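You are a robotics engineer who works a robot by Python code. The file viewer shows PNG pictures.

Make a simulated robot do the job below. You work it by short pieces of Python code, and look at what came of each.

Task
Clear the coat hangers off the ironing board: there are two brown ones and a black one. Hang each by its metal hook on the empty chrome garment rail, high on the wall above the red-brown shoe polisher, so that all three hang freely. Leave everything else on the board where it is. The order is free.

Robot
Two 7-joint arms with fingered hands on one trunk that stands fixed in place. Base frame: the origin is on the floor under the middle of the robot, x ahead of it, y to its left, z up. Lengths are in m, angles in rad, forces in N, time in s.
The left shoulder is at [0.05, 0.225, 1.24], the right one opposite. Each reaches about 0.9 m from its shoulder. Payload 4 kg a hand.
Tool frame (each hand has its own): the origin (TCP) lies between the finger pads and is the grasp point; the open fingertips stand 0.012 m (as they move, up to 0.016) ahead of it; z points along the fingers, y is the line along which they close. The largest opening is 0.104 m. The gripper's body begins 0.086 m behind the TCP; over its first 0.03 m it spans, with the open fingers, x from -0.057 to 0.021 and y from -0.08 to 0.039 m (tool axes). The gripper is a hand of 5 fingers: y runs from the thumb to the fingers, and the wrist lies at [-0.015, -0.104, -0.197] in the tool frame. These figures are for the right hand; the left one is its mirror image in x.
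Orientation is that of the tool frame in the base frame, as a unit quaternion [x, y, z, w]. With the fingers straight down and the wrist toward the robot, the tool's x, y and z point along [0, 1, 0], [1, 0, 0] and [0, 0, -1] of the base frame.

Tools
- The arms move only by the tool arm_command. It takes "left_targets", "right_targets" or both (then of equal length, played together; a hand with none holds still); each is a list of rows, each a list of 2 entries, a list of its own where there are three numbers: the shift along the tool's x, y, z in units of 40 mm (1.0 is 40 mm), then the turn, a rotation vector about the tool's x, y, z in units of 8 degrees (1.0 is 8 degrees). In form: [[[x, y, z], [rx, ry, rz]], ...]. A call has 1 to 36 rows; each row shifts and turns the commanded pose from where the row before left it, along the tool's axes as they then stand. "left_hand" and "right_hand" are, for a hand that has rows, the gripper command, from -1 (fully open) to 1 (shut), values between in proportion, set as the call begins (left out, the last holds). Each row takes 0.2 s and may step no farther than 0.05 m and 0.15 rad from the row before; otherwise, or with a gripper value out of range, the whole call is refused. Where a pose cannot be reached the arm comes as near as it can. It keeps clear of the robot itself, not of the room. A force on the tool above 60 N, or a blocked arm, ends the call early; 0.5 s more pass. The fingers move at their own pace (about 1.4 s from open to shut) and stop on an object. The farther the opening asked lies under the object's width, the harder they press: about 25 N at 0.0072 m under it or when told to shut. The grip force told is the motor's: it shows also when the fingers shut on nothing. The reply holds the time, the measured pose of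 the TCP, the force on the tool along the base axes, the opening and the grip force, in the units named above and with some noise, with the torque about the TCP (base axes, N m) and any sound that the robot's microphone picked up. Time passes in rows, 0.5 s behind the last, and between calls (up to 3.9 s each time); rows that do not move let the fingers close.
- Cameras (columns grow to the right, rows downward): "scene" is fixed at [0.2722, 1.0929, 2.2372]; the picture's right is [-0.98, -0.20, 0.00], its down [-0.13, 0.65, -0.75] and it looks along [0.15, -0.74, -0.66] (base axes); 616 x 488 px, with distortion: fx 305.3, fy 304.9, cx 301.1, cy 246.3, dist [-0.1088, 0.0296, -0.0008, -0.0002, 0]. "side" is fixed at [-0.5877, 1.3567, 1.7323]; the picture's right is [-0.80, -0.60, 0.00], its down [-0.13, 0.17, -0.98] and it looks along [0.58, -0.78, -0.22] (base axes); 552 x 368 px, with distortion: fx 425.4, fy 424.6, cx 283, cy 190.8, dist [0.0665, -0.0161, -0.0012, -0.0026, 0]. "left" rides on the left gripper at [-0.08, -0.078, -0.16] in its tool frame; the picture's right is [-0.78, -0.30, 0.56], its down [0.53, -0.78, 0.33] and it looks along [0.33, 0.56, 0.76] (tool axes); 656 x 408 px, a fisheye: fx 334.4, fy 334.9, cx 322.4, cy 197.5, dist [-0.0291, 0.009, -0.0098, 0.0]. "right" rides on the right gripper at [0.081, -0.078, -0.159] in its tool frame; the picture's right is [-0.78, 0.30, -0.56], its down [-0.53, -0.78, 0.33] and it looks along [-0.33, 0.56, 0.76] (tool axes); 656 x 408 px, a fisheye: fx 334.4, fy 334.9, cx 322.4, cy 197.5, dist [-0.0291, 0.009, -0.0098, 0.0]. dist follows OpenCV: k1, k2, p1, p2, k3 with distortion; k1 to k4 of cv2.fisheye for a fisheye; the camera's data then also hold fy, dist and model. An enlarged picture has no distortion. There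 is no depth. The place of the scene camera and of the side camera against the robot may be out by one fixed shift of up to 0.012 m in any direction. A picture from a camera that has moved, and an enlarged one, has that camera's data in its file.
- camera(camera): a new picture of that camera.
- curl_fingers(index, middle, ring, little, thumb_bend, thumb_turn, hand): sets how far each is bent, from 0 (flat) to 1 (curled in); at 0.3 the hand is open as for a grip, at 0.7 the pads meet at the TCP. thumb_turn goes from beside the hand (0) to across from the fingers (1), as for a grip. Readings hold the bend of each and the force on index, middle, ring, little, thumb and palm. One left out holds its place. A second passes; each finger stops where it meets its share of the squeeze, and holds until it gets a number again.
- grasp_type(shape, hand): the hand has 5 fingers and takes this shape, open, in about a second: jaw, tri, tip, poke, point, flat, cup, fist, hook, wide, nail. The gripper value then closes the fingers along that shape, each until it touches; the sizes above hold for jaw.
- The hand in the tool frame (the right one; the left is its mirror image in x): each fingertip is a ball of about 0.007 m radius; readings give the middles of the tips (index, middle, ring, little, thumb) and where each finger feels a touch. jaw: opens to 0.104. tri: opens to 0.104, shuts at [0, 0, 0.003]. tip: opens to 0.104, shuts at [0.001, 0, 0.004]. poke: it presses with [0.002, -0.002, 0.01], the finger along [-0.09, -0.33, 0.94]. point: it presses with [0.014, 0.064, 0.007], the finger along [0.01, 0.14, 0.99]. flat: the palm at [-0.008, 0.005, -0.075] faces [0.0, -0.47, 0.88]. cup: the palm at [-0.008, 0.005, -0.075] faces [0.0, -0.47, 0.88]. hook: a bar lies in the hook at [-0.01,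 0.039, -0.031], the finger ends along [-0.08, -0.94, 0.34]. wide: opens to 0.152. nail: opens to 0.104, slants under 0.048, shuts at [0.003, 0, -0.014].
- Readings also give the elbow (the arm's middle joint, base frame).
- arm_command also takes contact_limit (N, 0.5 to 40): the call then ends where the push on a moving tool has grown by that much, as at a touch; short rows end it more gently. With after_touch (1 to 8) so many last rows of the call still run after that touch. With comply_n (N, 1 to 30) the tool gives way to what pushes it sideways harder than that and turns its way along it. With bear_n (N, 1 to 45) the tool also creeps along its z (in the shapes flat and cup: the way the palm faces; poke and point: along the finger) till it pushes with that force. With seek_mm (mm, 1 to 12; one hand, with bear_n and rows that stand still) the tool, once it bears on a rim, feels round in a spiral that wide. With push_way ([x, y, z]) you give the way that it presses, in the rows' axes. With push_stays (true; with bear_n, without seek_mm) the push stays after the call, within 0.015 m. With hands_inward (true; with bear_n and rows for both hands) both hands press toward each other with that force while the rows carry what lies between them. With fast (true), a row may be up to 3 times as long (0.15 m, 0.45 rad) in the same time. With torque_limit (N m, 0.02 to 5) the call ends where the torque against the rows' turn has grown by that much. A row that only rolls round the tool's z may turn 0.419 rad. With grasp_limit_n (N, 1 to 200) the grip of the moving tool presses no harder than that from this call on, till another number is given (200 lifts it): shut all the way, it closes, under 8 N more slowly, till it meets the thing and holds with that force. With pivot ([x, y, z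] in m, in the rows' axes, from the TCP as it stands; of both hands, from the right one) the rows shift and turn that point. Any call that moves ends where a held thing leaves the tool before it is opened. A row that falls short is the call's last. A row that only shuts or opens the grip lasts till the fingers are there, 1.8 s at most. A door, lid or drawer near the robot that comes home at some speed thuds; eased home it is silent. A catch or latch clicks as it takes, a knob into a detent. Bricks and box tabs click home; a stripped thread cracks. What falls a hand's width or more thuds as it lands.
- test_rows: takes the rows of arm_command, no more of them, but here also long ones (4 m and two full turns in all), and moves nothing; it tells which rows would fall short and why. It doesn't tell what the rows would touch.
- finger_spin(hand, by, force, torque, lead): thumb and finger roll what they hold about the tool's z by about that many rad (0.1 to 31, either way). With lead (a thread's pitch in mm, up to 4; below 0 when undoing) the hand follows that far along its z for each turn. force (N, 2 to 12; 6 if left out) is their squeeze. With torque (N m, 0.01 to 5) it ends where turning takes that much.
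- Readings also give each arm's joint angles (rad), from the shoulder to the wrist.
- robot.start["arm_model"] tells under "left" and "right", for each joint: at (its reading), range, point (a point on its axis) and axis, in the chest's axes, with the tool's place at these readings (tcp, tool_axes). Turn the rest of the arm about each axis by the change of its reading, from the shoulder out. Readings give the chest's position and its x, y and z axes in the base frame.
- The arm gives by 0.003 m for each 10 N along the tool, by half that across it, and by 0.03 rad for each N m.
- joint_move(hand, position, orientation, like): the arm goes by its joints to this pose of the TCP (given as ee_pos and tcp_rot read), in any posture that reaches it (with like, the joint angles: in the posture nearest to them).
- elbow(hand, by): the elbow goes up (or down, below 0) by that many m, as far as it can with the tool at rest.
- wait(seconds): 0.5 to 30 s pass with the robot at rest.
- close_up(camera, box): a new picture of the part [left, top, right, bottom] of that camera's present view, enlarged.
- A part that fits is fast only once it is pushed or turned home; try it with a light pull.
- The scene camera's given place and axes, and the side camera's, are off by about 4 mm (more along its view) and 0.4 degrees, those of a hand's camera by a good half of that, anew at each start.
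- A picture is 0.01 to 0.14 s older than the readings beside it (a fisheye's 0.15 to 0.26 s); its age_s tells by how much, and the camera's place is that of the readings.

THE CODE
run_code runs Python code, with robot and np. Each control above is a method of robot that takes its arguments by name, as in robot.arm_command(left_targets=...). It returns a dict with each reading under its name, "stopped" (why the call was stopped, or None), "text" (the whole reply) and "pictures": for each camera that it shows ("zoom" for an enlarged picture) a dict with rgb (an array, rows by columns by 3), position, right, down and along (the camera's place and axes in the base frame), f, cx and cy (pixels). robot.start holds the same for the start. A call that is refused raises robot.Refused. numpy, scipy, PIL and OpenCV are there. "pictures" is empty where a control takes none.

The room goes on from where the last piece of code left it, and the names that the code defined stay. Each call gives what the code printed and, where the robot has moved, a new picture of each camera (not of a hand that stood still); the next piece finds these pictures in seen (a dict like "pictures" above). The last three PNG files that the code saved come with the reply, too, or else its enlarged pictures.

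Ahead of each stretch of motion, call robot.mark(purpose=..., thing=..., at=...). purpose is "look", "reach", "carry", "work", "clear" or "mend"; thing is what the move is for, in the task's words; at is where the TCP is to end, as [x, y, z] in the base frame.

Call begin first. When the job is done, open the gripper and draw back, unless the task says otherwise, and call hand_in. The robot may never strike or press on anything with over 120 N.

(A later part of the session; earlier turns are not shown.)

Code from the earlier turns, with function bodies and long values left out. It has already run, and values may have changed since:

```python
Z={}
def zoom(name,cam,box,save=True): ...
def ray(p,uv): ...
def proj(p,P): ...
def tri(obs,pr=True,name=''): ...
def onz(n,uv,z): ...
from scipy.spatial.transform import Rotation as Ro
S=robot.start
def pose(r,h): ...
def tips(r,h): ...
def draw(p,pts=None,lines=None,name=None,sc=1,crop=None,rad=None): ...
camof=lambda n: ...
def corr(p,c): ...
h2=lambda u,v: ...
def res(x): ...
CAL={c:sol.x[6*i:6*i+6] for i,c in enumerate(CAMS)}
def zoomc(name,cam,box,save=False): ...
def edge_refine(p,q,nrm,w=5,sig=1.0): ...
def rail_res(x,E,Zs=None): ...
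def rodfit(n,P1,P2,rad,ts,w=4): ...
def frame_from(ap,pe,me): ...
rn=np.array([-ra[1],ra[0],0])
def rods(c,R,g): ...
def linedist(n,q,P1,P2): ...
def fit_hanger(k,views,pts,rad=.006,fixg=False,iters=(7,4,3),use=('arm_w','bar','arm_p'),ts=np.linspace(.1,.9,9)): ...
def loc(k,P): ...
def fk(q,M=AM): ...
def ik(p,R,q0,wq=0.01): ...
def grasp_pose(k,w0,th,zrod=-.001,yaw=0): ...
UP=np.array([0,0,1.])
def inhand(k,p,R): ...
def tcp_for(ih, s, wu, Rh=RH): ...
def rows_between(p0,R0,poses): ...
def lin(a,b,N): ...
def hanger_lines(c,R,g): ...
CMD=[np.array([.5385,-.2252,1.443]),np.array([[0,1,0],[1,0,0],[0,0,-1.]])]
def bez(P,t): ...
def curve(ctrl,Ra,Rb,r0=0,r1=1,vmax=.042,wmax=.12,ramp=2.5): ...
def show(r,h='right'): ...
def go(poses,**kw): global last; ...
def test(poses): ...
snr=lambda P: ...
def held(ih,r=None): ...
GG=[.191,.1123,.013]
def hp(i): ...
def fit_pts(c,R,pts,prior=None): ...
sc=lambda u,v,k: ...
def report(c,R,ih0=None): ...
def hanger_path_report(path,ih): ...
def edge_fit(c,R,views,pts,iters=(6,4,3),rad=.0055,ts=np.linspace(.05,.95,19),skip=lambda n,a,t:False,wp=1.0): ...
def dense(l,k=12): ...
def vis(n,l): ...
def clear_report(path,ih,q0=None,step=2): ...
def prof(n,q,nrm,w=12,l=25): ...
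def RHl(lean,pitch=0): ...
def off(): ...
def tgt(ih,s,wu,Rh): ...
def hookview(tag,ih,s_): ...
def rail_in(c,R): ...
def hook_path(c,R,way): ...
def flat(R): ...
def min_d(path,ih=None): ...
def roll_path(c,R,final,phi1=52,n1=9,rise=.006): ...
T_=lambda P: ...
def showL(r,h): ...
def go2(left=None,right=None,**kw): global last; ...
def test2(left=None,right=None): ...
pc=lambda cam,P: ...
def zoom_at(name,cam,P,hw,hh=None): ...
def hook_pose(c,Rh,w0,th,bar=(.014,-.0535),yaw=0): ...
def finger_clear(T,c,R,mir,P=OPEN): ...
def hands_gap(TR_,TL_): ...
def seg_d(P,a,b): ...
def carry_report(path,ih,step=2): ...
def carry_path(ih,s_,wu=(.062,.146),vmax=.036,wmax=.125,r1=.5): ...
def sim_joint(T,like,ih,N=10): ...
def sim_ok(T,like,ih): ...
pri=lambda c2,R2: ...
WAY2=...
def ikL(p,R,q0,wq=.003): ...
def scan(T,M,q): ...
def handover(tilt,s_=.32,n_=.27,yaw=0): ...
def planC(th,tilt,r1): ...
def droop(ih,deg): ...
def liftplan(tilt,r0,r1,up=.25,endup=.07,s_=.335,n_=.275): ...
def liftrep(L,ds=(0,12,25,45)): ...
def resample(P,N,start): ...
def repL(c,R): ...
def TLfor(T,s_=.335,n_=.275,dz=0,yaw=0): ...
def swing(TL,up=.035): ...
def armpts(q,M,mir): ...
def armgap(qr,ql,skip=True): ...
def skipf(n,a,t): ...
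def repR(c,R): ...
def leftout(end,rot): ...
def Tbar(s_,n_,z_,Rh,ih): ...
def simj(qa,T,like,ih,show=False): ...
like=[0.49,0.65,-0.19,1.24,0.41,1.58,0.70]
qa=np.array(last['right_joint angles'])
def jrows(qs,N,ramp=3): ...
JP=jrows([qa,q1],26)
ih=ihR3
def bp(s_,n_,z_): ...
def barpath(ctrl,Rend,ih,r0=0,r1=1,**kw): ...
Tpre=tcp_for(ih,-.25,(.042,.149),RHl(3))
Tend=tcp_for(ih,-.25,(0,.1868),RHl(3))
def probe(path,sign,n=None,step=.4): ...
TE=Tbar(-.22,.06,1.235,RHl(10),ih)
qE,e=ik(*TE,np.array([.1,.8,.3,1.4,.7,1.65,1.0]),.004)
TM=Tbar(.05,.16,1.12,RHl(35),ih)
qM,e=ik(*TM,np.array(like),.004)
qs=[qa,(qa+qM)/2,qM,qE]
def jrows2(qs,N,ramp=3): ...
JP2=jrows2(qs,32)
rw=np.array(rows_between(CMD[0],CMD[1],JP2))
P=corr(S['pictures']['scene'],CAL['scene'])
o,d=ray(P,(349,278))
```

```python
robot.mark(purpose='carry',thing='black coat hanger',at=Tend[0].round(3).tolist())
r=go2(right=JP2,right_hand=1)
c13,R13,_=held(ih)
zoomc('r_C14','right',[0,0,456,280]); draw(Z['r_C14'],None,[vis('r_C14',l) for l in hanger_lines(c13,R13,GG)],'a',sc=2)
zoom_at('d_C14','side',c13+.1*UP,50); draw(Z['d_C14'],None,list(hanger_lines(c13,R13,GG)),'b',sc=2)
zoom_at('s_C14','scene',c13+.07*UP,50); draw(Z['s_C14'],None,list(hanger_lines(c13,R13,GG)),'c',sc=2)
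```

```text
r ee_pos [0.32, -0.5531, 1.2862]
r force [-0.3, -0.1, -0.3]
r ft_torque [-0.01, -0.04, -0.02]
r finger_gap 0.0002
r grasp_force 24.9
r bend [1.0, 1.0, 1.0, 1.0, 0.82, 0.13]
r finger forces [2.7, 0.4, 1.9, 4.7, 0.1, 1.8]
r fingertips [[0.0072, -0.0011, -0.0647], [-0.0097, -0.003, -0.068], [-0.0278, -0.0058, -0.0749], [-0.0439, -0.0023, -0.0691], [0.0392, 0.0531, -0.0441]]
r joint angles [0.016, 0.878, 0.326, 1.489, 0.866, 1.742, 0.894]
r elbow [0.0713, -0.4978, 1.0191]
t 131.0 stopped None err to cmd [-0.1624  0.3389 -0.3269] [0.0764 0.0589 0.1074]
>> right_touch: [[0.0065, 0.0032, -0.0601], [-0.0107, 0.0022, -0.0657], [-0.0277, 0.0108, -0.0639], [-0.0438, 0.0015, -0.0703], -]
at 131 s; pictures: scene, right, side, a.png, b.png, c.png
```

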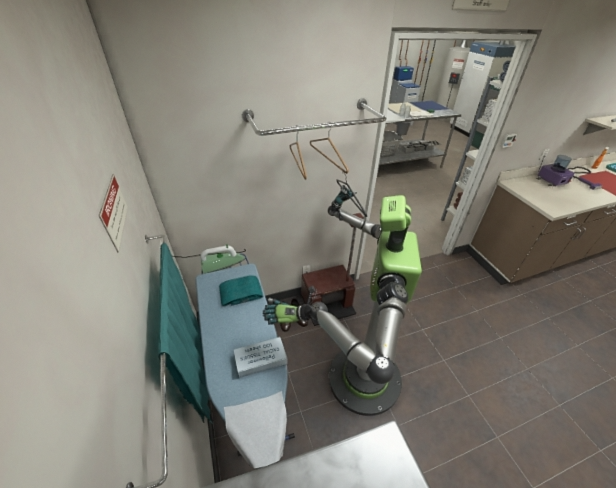

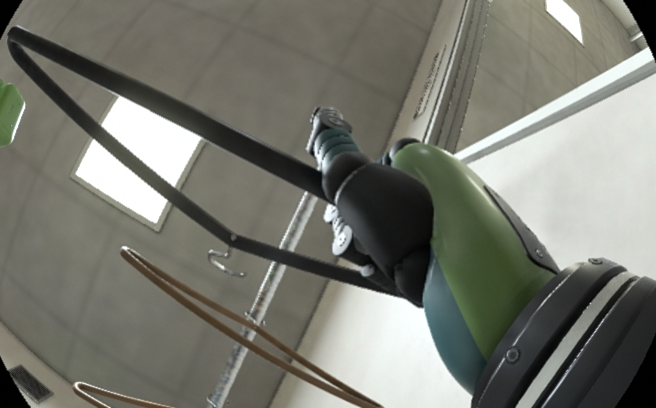

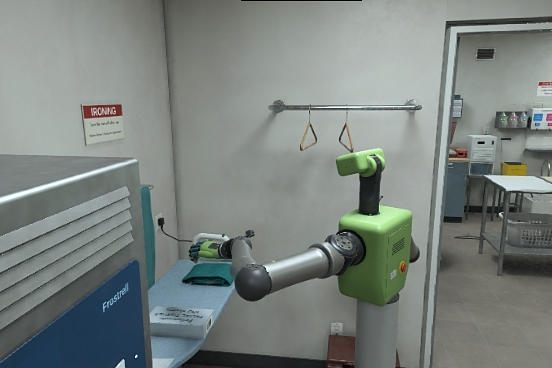

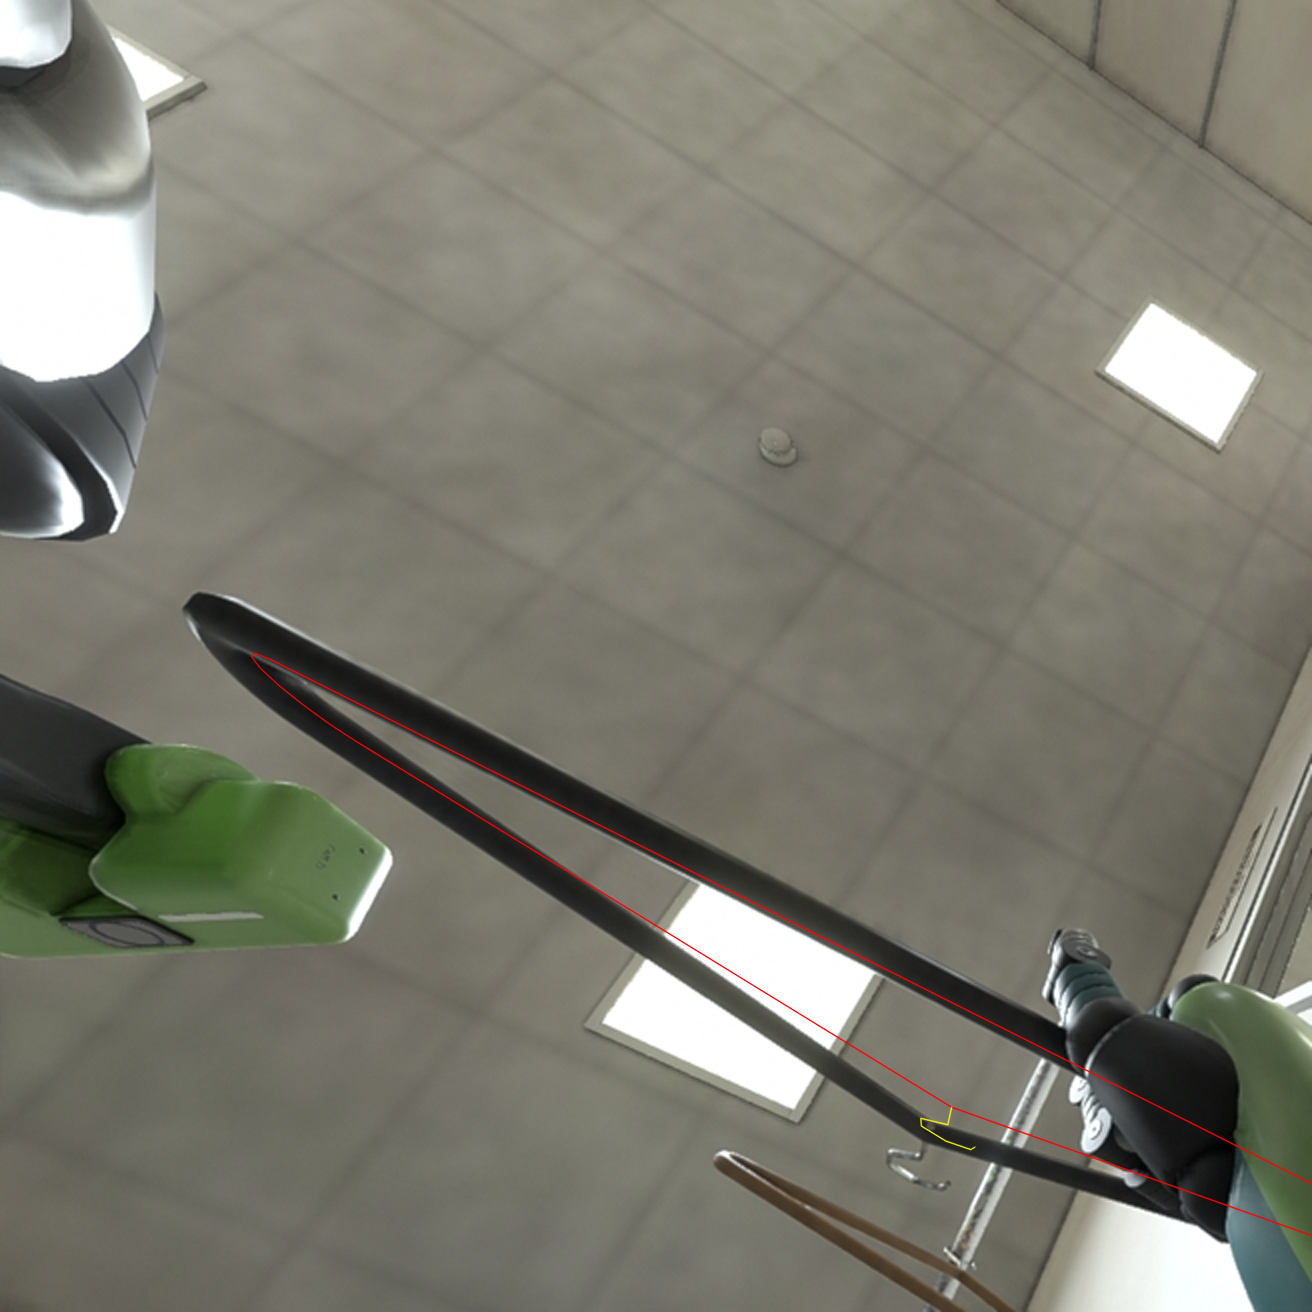

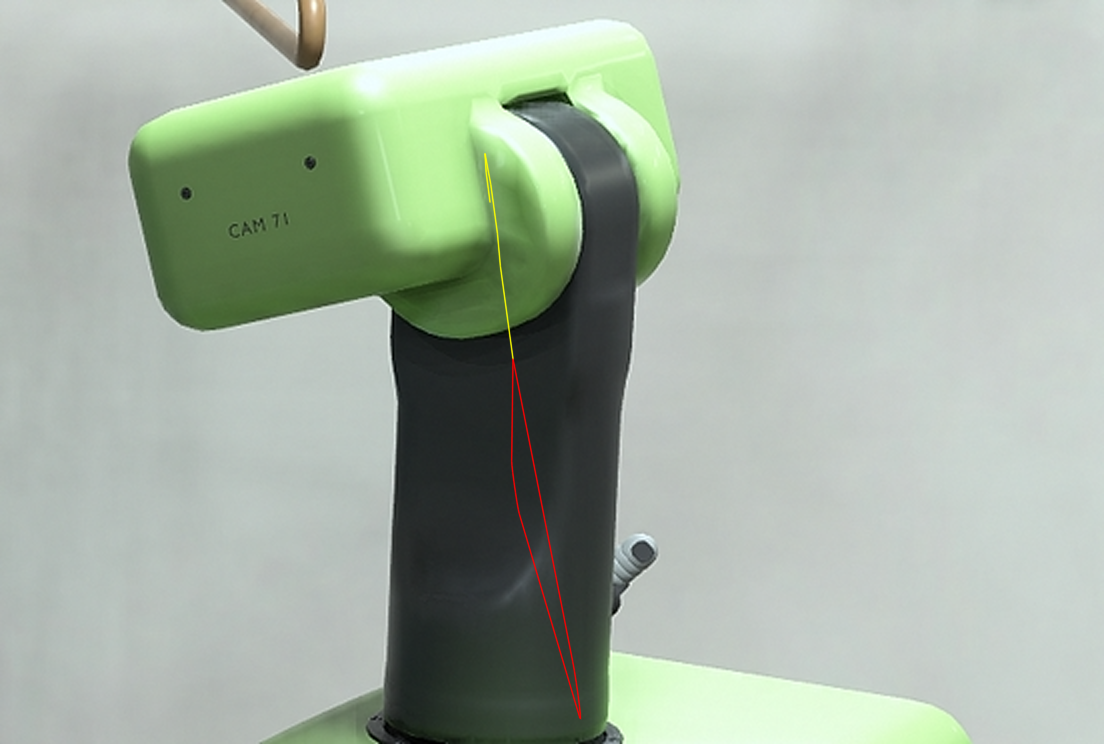

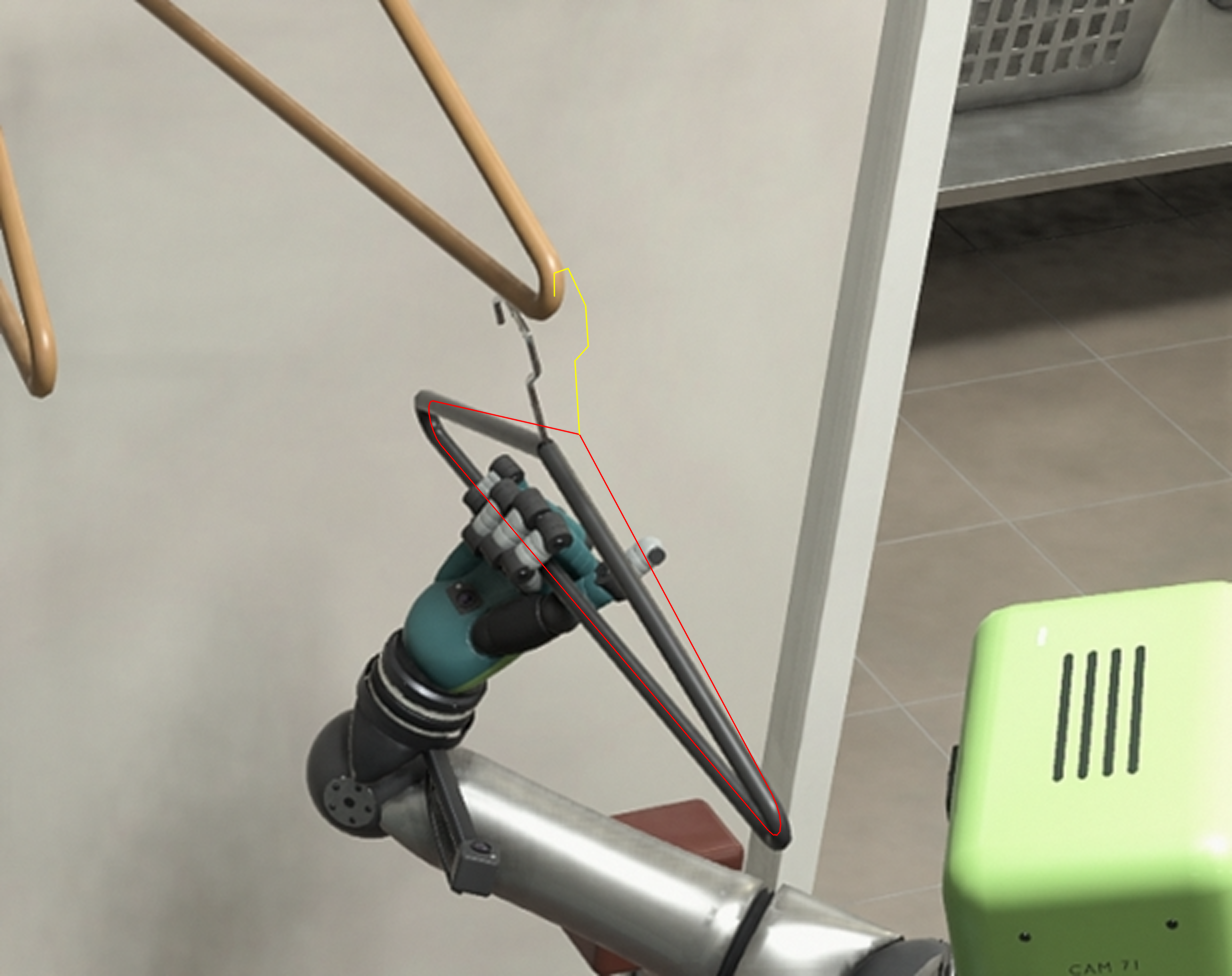

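```python
pts=[('s_C14',h2(*uv),i) for uv,i in [((545,446),0),((530,382),1),((538,372),2),((530,335),3),((512,300),4),((496,302),5),((501,324),6),((778,838),'p'),((424,402),'m')]]
pts+=[('r_C14',h2(*uv),i) for uv,i in [((925,1135),0),((921,1153),1),((890,1152),2),((892,1166),3),((922,1184),4),((944,1189),5),((950,1183),6),((212,620),'p')]]
c14,R14=fit_pts(c13,R13@Ro.from_rotvec([-.15,0,0]).as_matrix(),pts); c14,R14=edge_fit(c14,R14,['s_C14','r_C14'],pts); ihR4=repR(c14,R14); ih=ihR4
draw(Z['r_C14'],None,[vis('r_C14',l) for l in hanger_lines(c14,R14,GG)],'a',sc=2);draw(Z['s_C14'],None,list(hanger_lines(c14,R14,GG)),'c',sc=2)
SC=-.255
Tpre=tcp_for(ih,SC,(.042,.149),RHl(3)); Tend=tcp_for(ih,SC,(0,.1868),RHl(3))
cp=Tpre[0]+Tpre[1]@ih[0]
RP=barpath([bp(-.255,.065,1.29),cp-.1*UP+.02*rn,cp+.012*rn-.015*UP,cp],RHl(3),ih,0,.6,vmax=.03,wmax=.06,ramp=3)
carry_report(RP,ih,2); test2(right=RP+[Tend])
```

```text
pt rms 1.25
edges 212 med 0.45
R: bar middle snr [[-0.2219  0.0593  1.2342]] axes [[0.007, -1.0, 0.013], [0.332, 0.015, 0.943], [-0.943, -0.002, 0.332]] T -70.6 th 88.7 bar at x=0 [ 0.      0.0083 -0.0603] w 0.0616 w axis [-0.964 -0.03  -0.265] hook [[-0.1543  0.0623  1.4263]]
0 bar [-0.22  0.06  1.24] hook [-0.16  0.06  1.43] wrist [-0.16 -0.06  1.08] rail 0.258 hung 0.094 arm 0.14 q [0.  0.9 0.3 1.5 0.9 1.7 0.9] 0.0
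2 bar [-0.24  0.06  1.27] hook [-0.18  0.06  1.47] wrist [-0.17 -0.06  1.12] rail 0.225 hung 0.091 arm 0.15 q [0.  0.9 0.4 1.6 0.9 1.7 0.9] 0.0
4 bar [-0.25  0.06  1.32] hook [-0.2   0.06  1.51] wrist [-0.17 -0.06  1.17] rail 0.179 hung 0.112 arm 0.17 q [0.1 0.9 0.4 1.6 1.  1.6 0.8] 0.0
6 bar [-0.25  0.06  1.36] hook [-0.22  0.06  1.56] wrist [-0.17 -0.06  1.22] rail 0.135 hung 0.132 arm 0.17 q [0.2 1.  0.4 1.6 1.  1.6 0.8] 0.0
8 bar [-0.26  0.06  1.41] hook [-0.24  0.06  1.61] wrist [-0.16 -0.06  1.27] rail 0.092 hung 0.138 arm 0.17 q [0.3 1.  0.4 1.6 1.1 1.5 0.7] 0.0
10 bar [-0.26  0.06  1.46] hook [-0.25  0.06  1.67] wrist [-0.16 -0.06  1.33] rail 0.047 hung 0.137 arm 0.17 q [0.5 1.1 0.3 1.6 1.2 1.4 0.7] 0.0
12 bar [-0.26  0.05  1.51] hook [-0.25  0.05  1.72] wrist [-0.16 -0.07  1.38] rail 0.032 hung 0.136 arm 0.17 q [0.7 1.1 0.1 1.5 1.2 1.4 0.7] 0.0
14 bar [-0.26  0.04  1.53] hook [-0.25  0.04  1.74] wrist [-0.16 -0.07  1.4 ] rail 0.038 hung 0.132 arm 0.17 q [0.8 1.1 0.1 1.4 1.2 1.3 0.7] 0.0
16 ['every row is in reach']
at 131 s; pictures: scene, side, a.png, c.png
```

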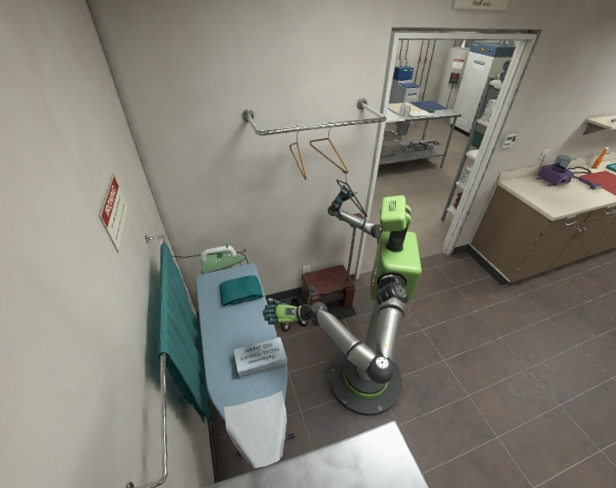

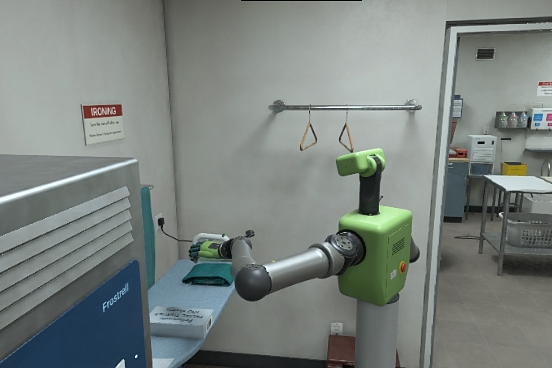

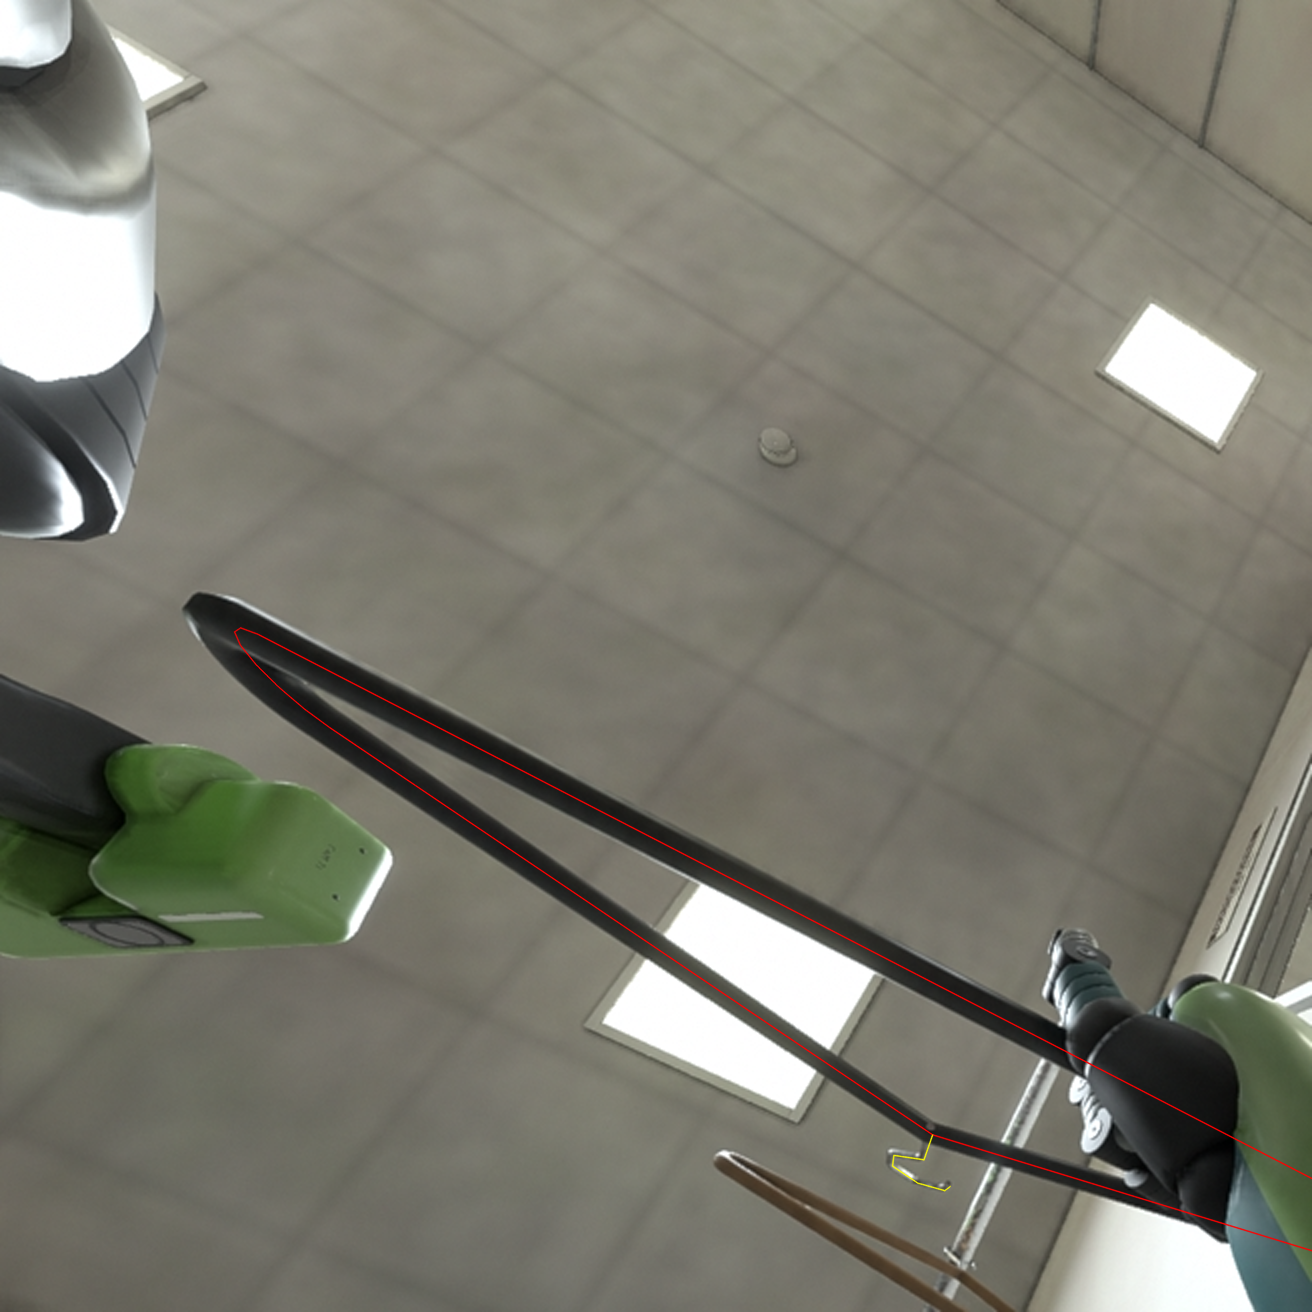

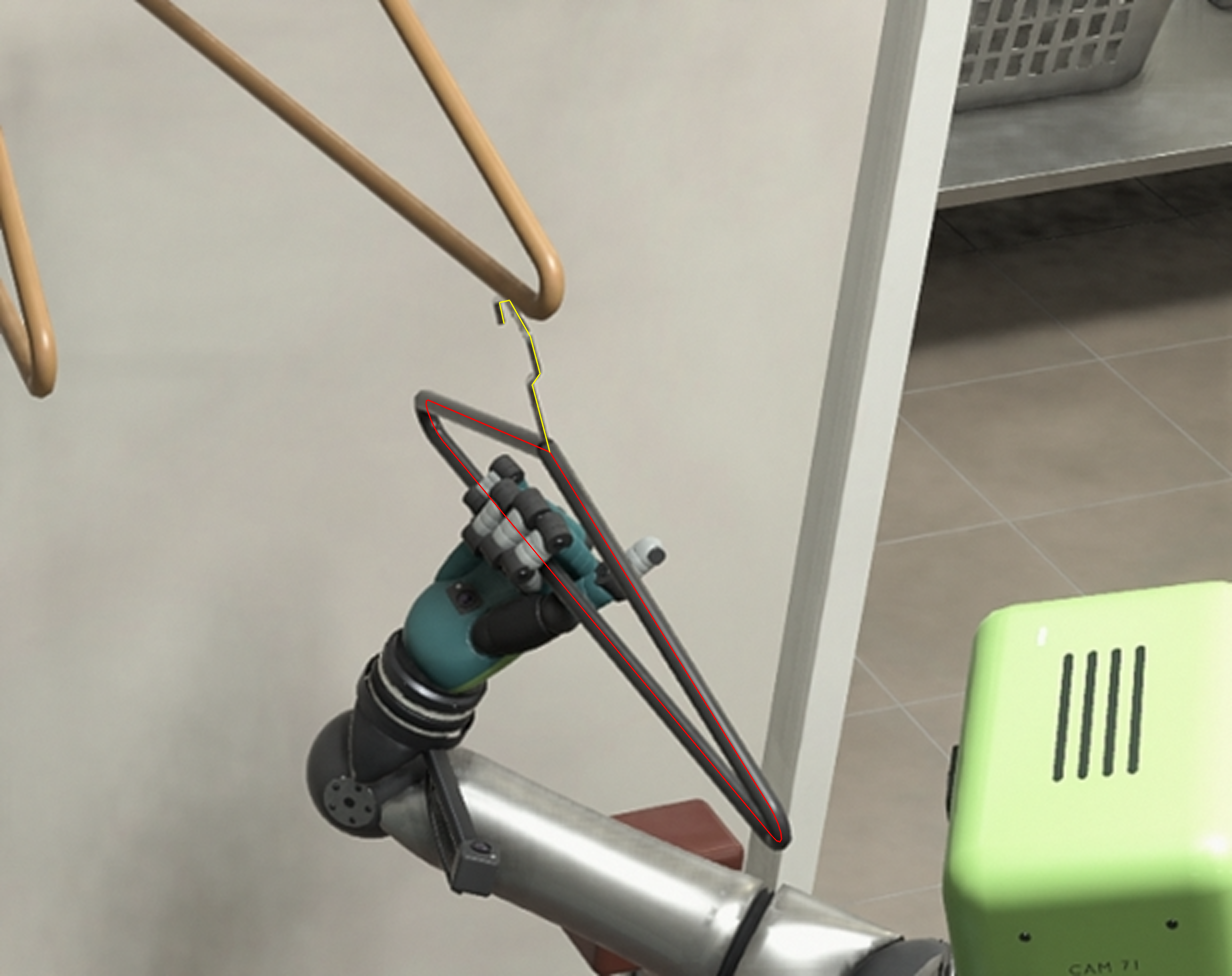

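```python
robot.mark(purpose='carry',thing='black coat hanger',at=Tend[0].round(3).tolist())
r=go2(right=RP)
ln=hookview('h7',ih,SC)
zoomc('r_h7','right',[170,140,350,320]); draw(Z['r_h7'],None,[vis('r_h7',l) for l in ln],'c',sc=2)
```

```text
r ee_pos [0.2794, -0.5978, 1.5881]
r force [-0.1, 0.4, -0.2]
r ft_torque [-0.03, -0.01, 0.04]
r finger_gap 0.0002
r grasp_force 25.2
r bend [1.0, 1.0, 1.0, 1.0, 0.82, 0.13]
r finger forces [2.7, 0.5, 2.0, 4.7, 0.1, 1.5]
r fingertips [[0.0072, -0.0011, -0.0647], [-0.0097, -0.003, -0.068], [-0.0278, -0.0058, -0.0749], [-0.0439, -0.0023, -0.0691], [0.0392, 0.0531, -0.0441]]
r joint angles [0.84, 1.148, 0.068, 1.428, 1.171, 1.34, 0.709]
r elbow [0.1711, -0.5452, 1.1621]
t 134.4 stopped None err to cmd [ 0.3653 -1.2302 -1.6735] [0.0947 0.1221 0.2272]
>> right_touch: [[0.0065, 0.0028, -0.0602], [-0.0095, 0.0023, -0.065], [-0.028, 0.0105, -0.0637], [-0.0434, 0.0013, -0.0702], -]
at 134 s; pictures: scene, right, side, a.png, b.png, c.png
```

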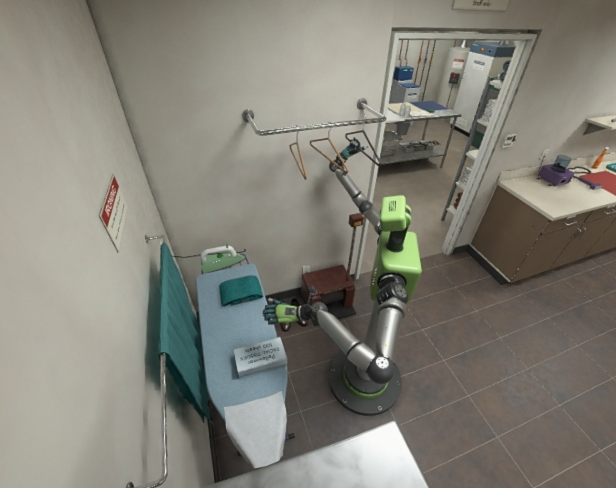

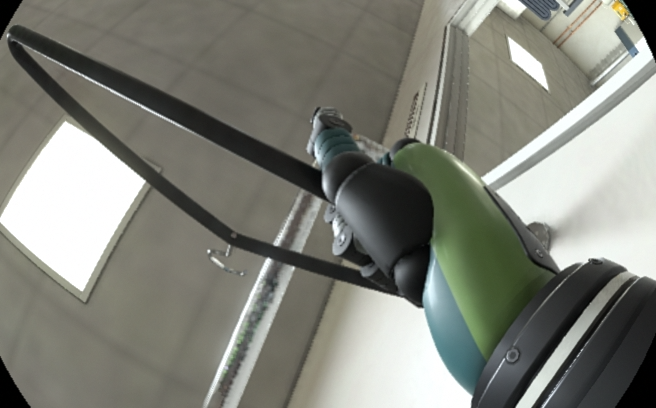

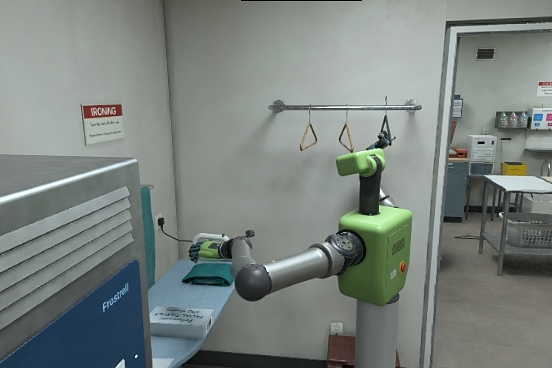

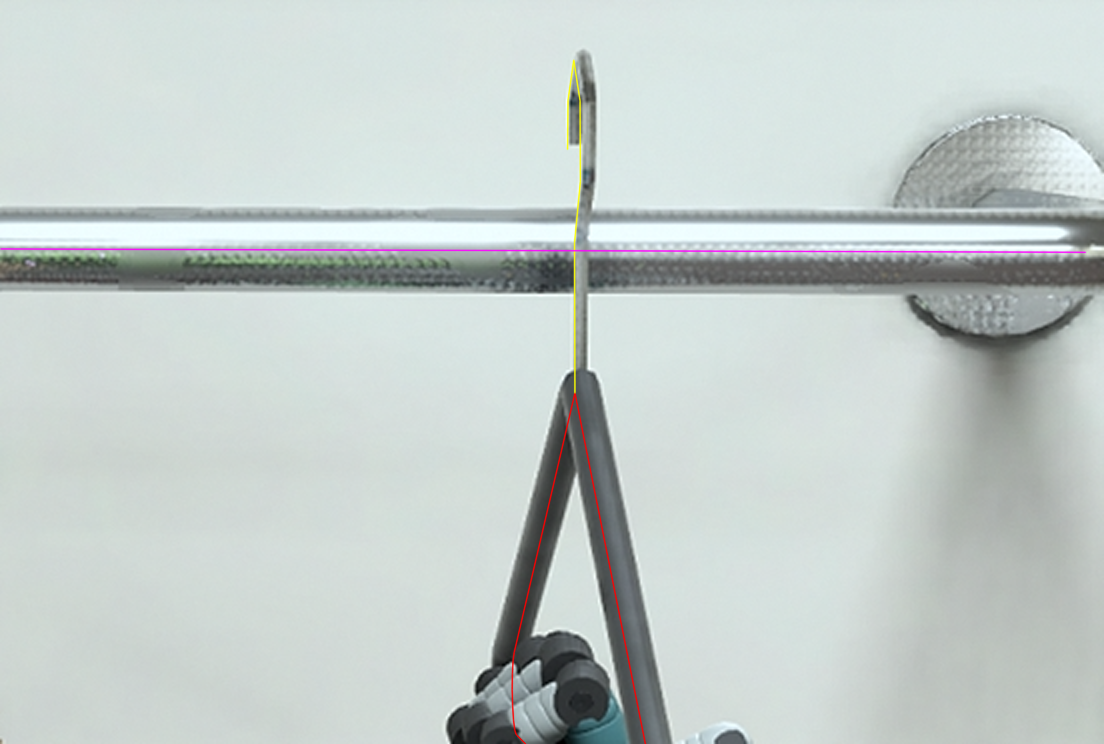

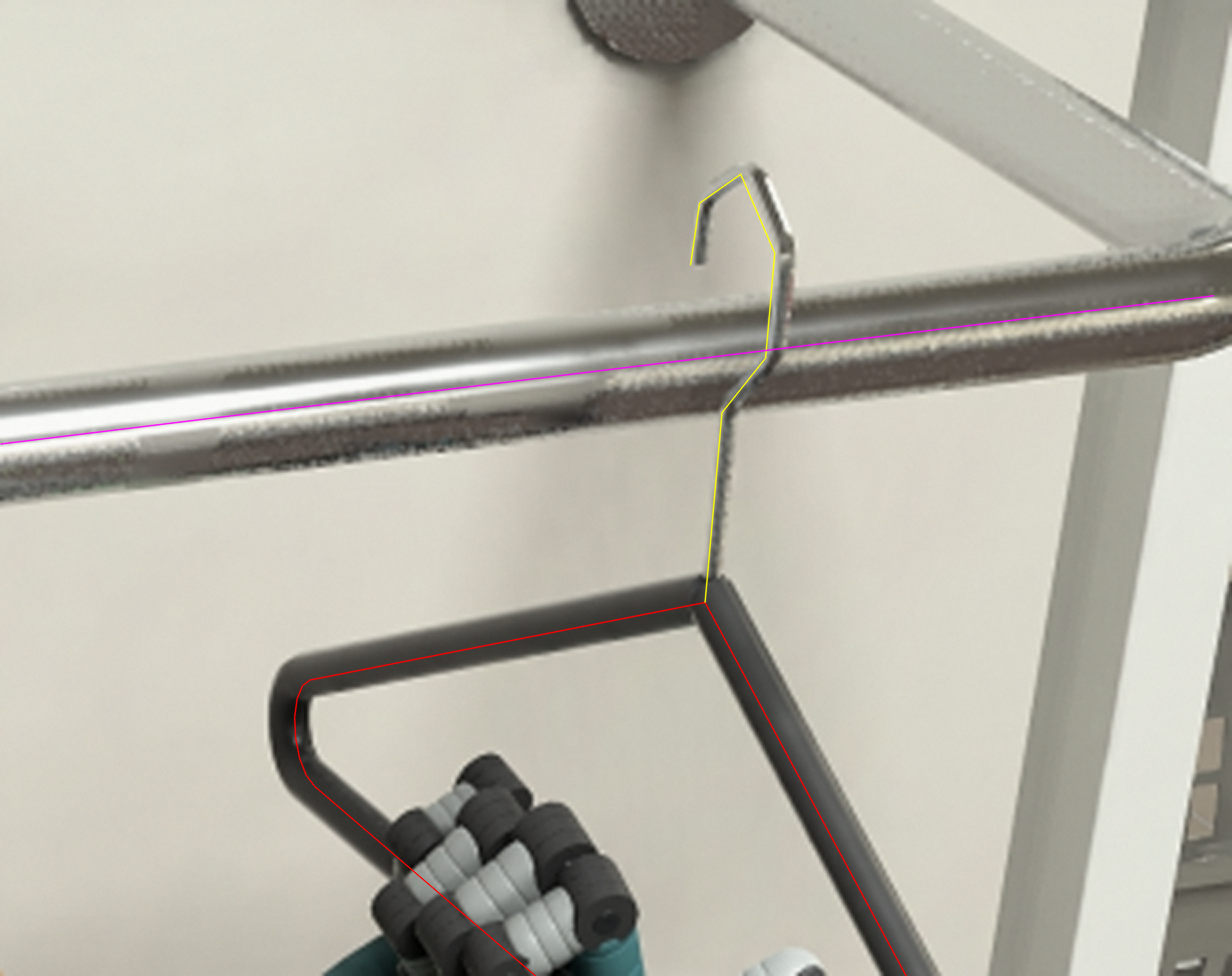

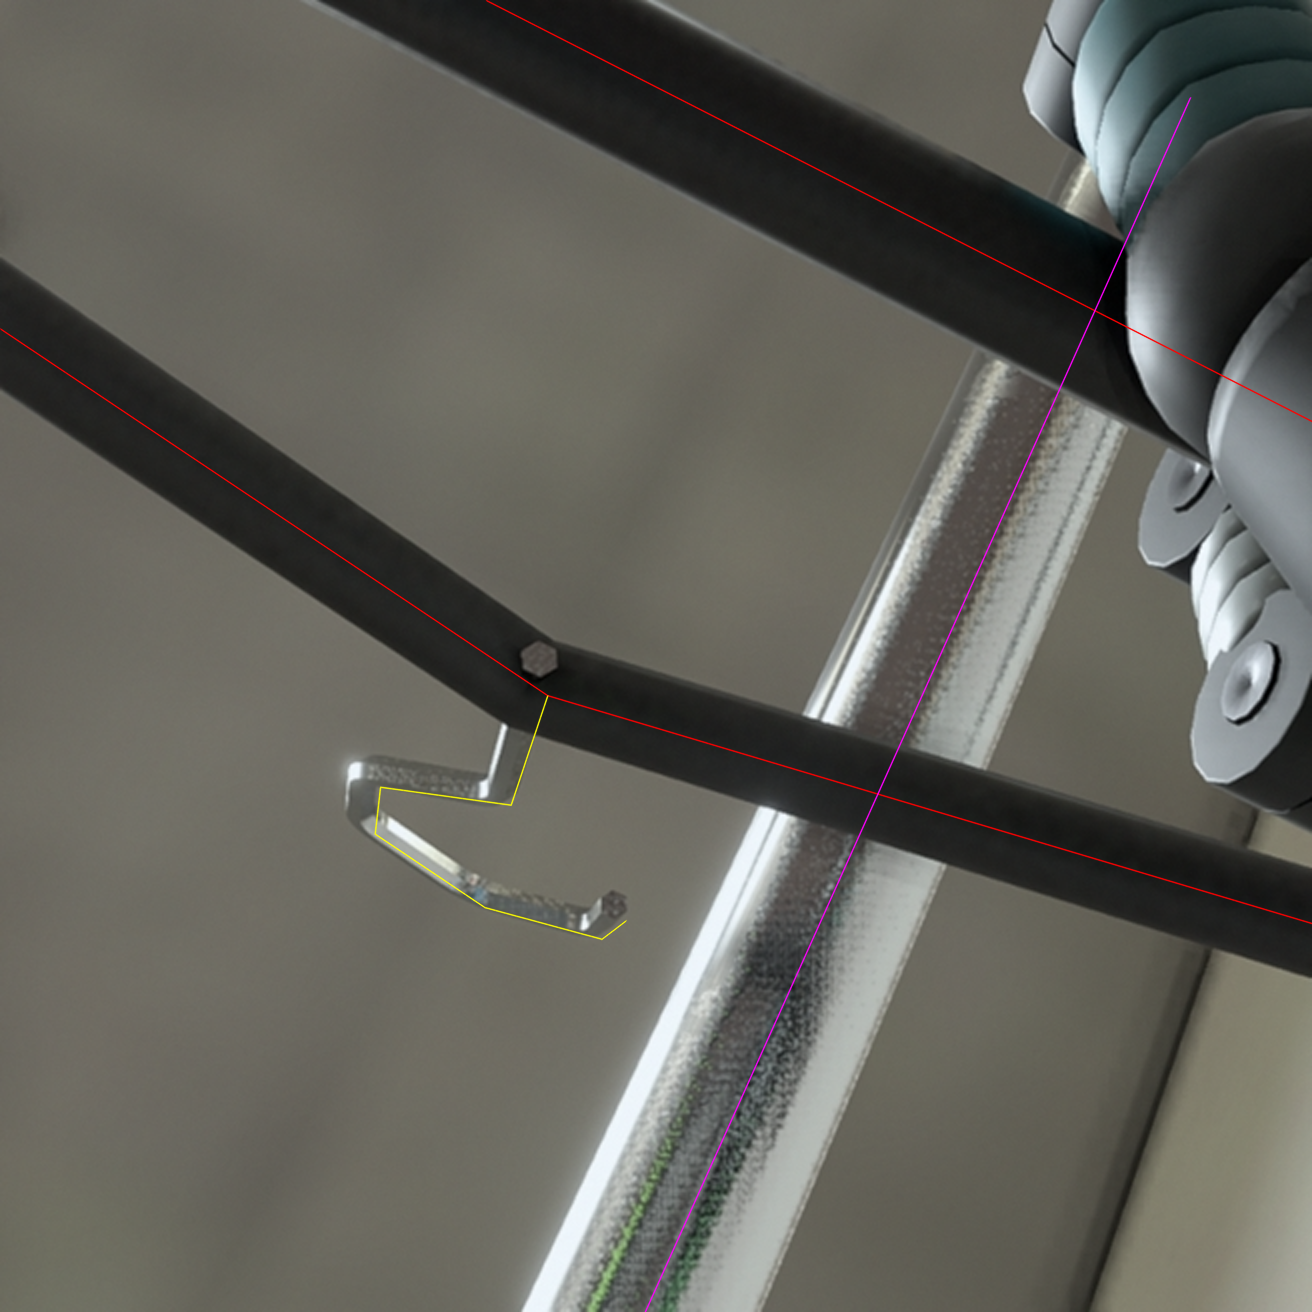

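```python
pts=[('d_h7',h2(*uv),i) for uv,i in [((581,388),0),((581,243),1),((588,180),2),((589,92),3),((583,57),4),((575,100),5),((575,143),6)]]
pts+=[('s_h7',h2(*uv),i) for uv,i in [((713,598),0),((728,412),1),((777,358),2),((786,248),3),((750,172),4),((707,203),5),((699,264),6)]]
pts+=[('r_h7',h2(*uv),i) for uv,i in [((528,683),0),((494,790),1),((360,771),2),((360,815),3),((476,888),4),((590,922),5),((613,905),6)]]
c15,R15,_=held(ih)
c16,R16=fit_pts(c15,R15,pts,prior=lambda c,R:np.r_[(c-c15)*300,Ro.from_matrix(R15.T@R).as_rotvec()*100])
print('model',rail_in(c15,R15),'fit',rail_in(c16,R16)); _=repR(c16,R16)
for i in range(7):
    P=tri({n:uv for n,uv,j in pts if j==i},pr=False); print(i,((P-c16)@R16-hp(i)).round(4))
ln2=list(hanger_lines(c16,R16,GG))+[ln[2]]
draw(Z['d_h7'],None,ln2,'a',sc=2);draw(Z['s_h7'],None,ln2,'b',sc=2);draw(Z['r_h7'],None,[vis('r_h7',l) for l in ln2],'c',sc=2)
HP=hook_path(c16,R16,WAY2); test2(right=HP)
H2=np.array([hp(i)[:2] for i in range(7)]); Hd=dense(np.c_[H2,np.zeros(7)],40)[:,:2]
print([round(1000*(np.linalg.norm(Hd-w,axis=1).min()-.0125-.002),1) for w in WAY2])
```

```text
pt rms 0.45
model (array([0.0405, 0.1507]), np.float64(-0.25511182189379433)) fit (array([0.043 , 0.1497]), np.float64(-0.2563267610142719))
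R: bar middle snr [[-0.2637  0.0431  1.5317]] axes [[0.006, -1.0, -0.001], [0.047, -0.001, 0.999], [-0.999, -0.006, 0.047]] T -87.3 th 88.4 bar at x=0 [ 0.      0.0086 -0.0594] w 0.0636 w axis [-0.964 -0.031 -0.264] hook [[-0.254   0.0429  1.7351]]
0 [-0.      0.0006 -0.    ]
1 [ 0.0001 -0.0007 -0.0003]
2 [-0.0007 -0.0003 -0.0001]
3 [-0.0005  0.0011  0.0002]
4 [ 0.0004 -0.0002  0.0003]
5 [ 0.0003 -0.0007 -0.0001]
6 [0.0001 0.0003 0.    ]
11 ['every row is in reach']
[np.float64(17.1), np.float64(13.7), np.float64(10.1), np.float64(5.6), np.float64(2.5), np.float64(1.3), np.float64(1.2), np.float64(1.6), np.float64(3.5), np.float64(2.4), np.float64(-0.4)]
at 134 s; pictures: scene, side, a.png, b.png, c.png
```

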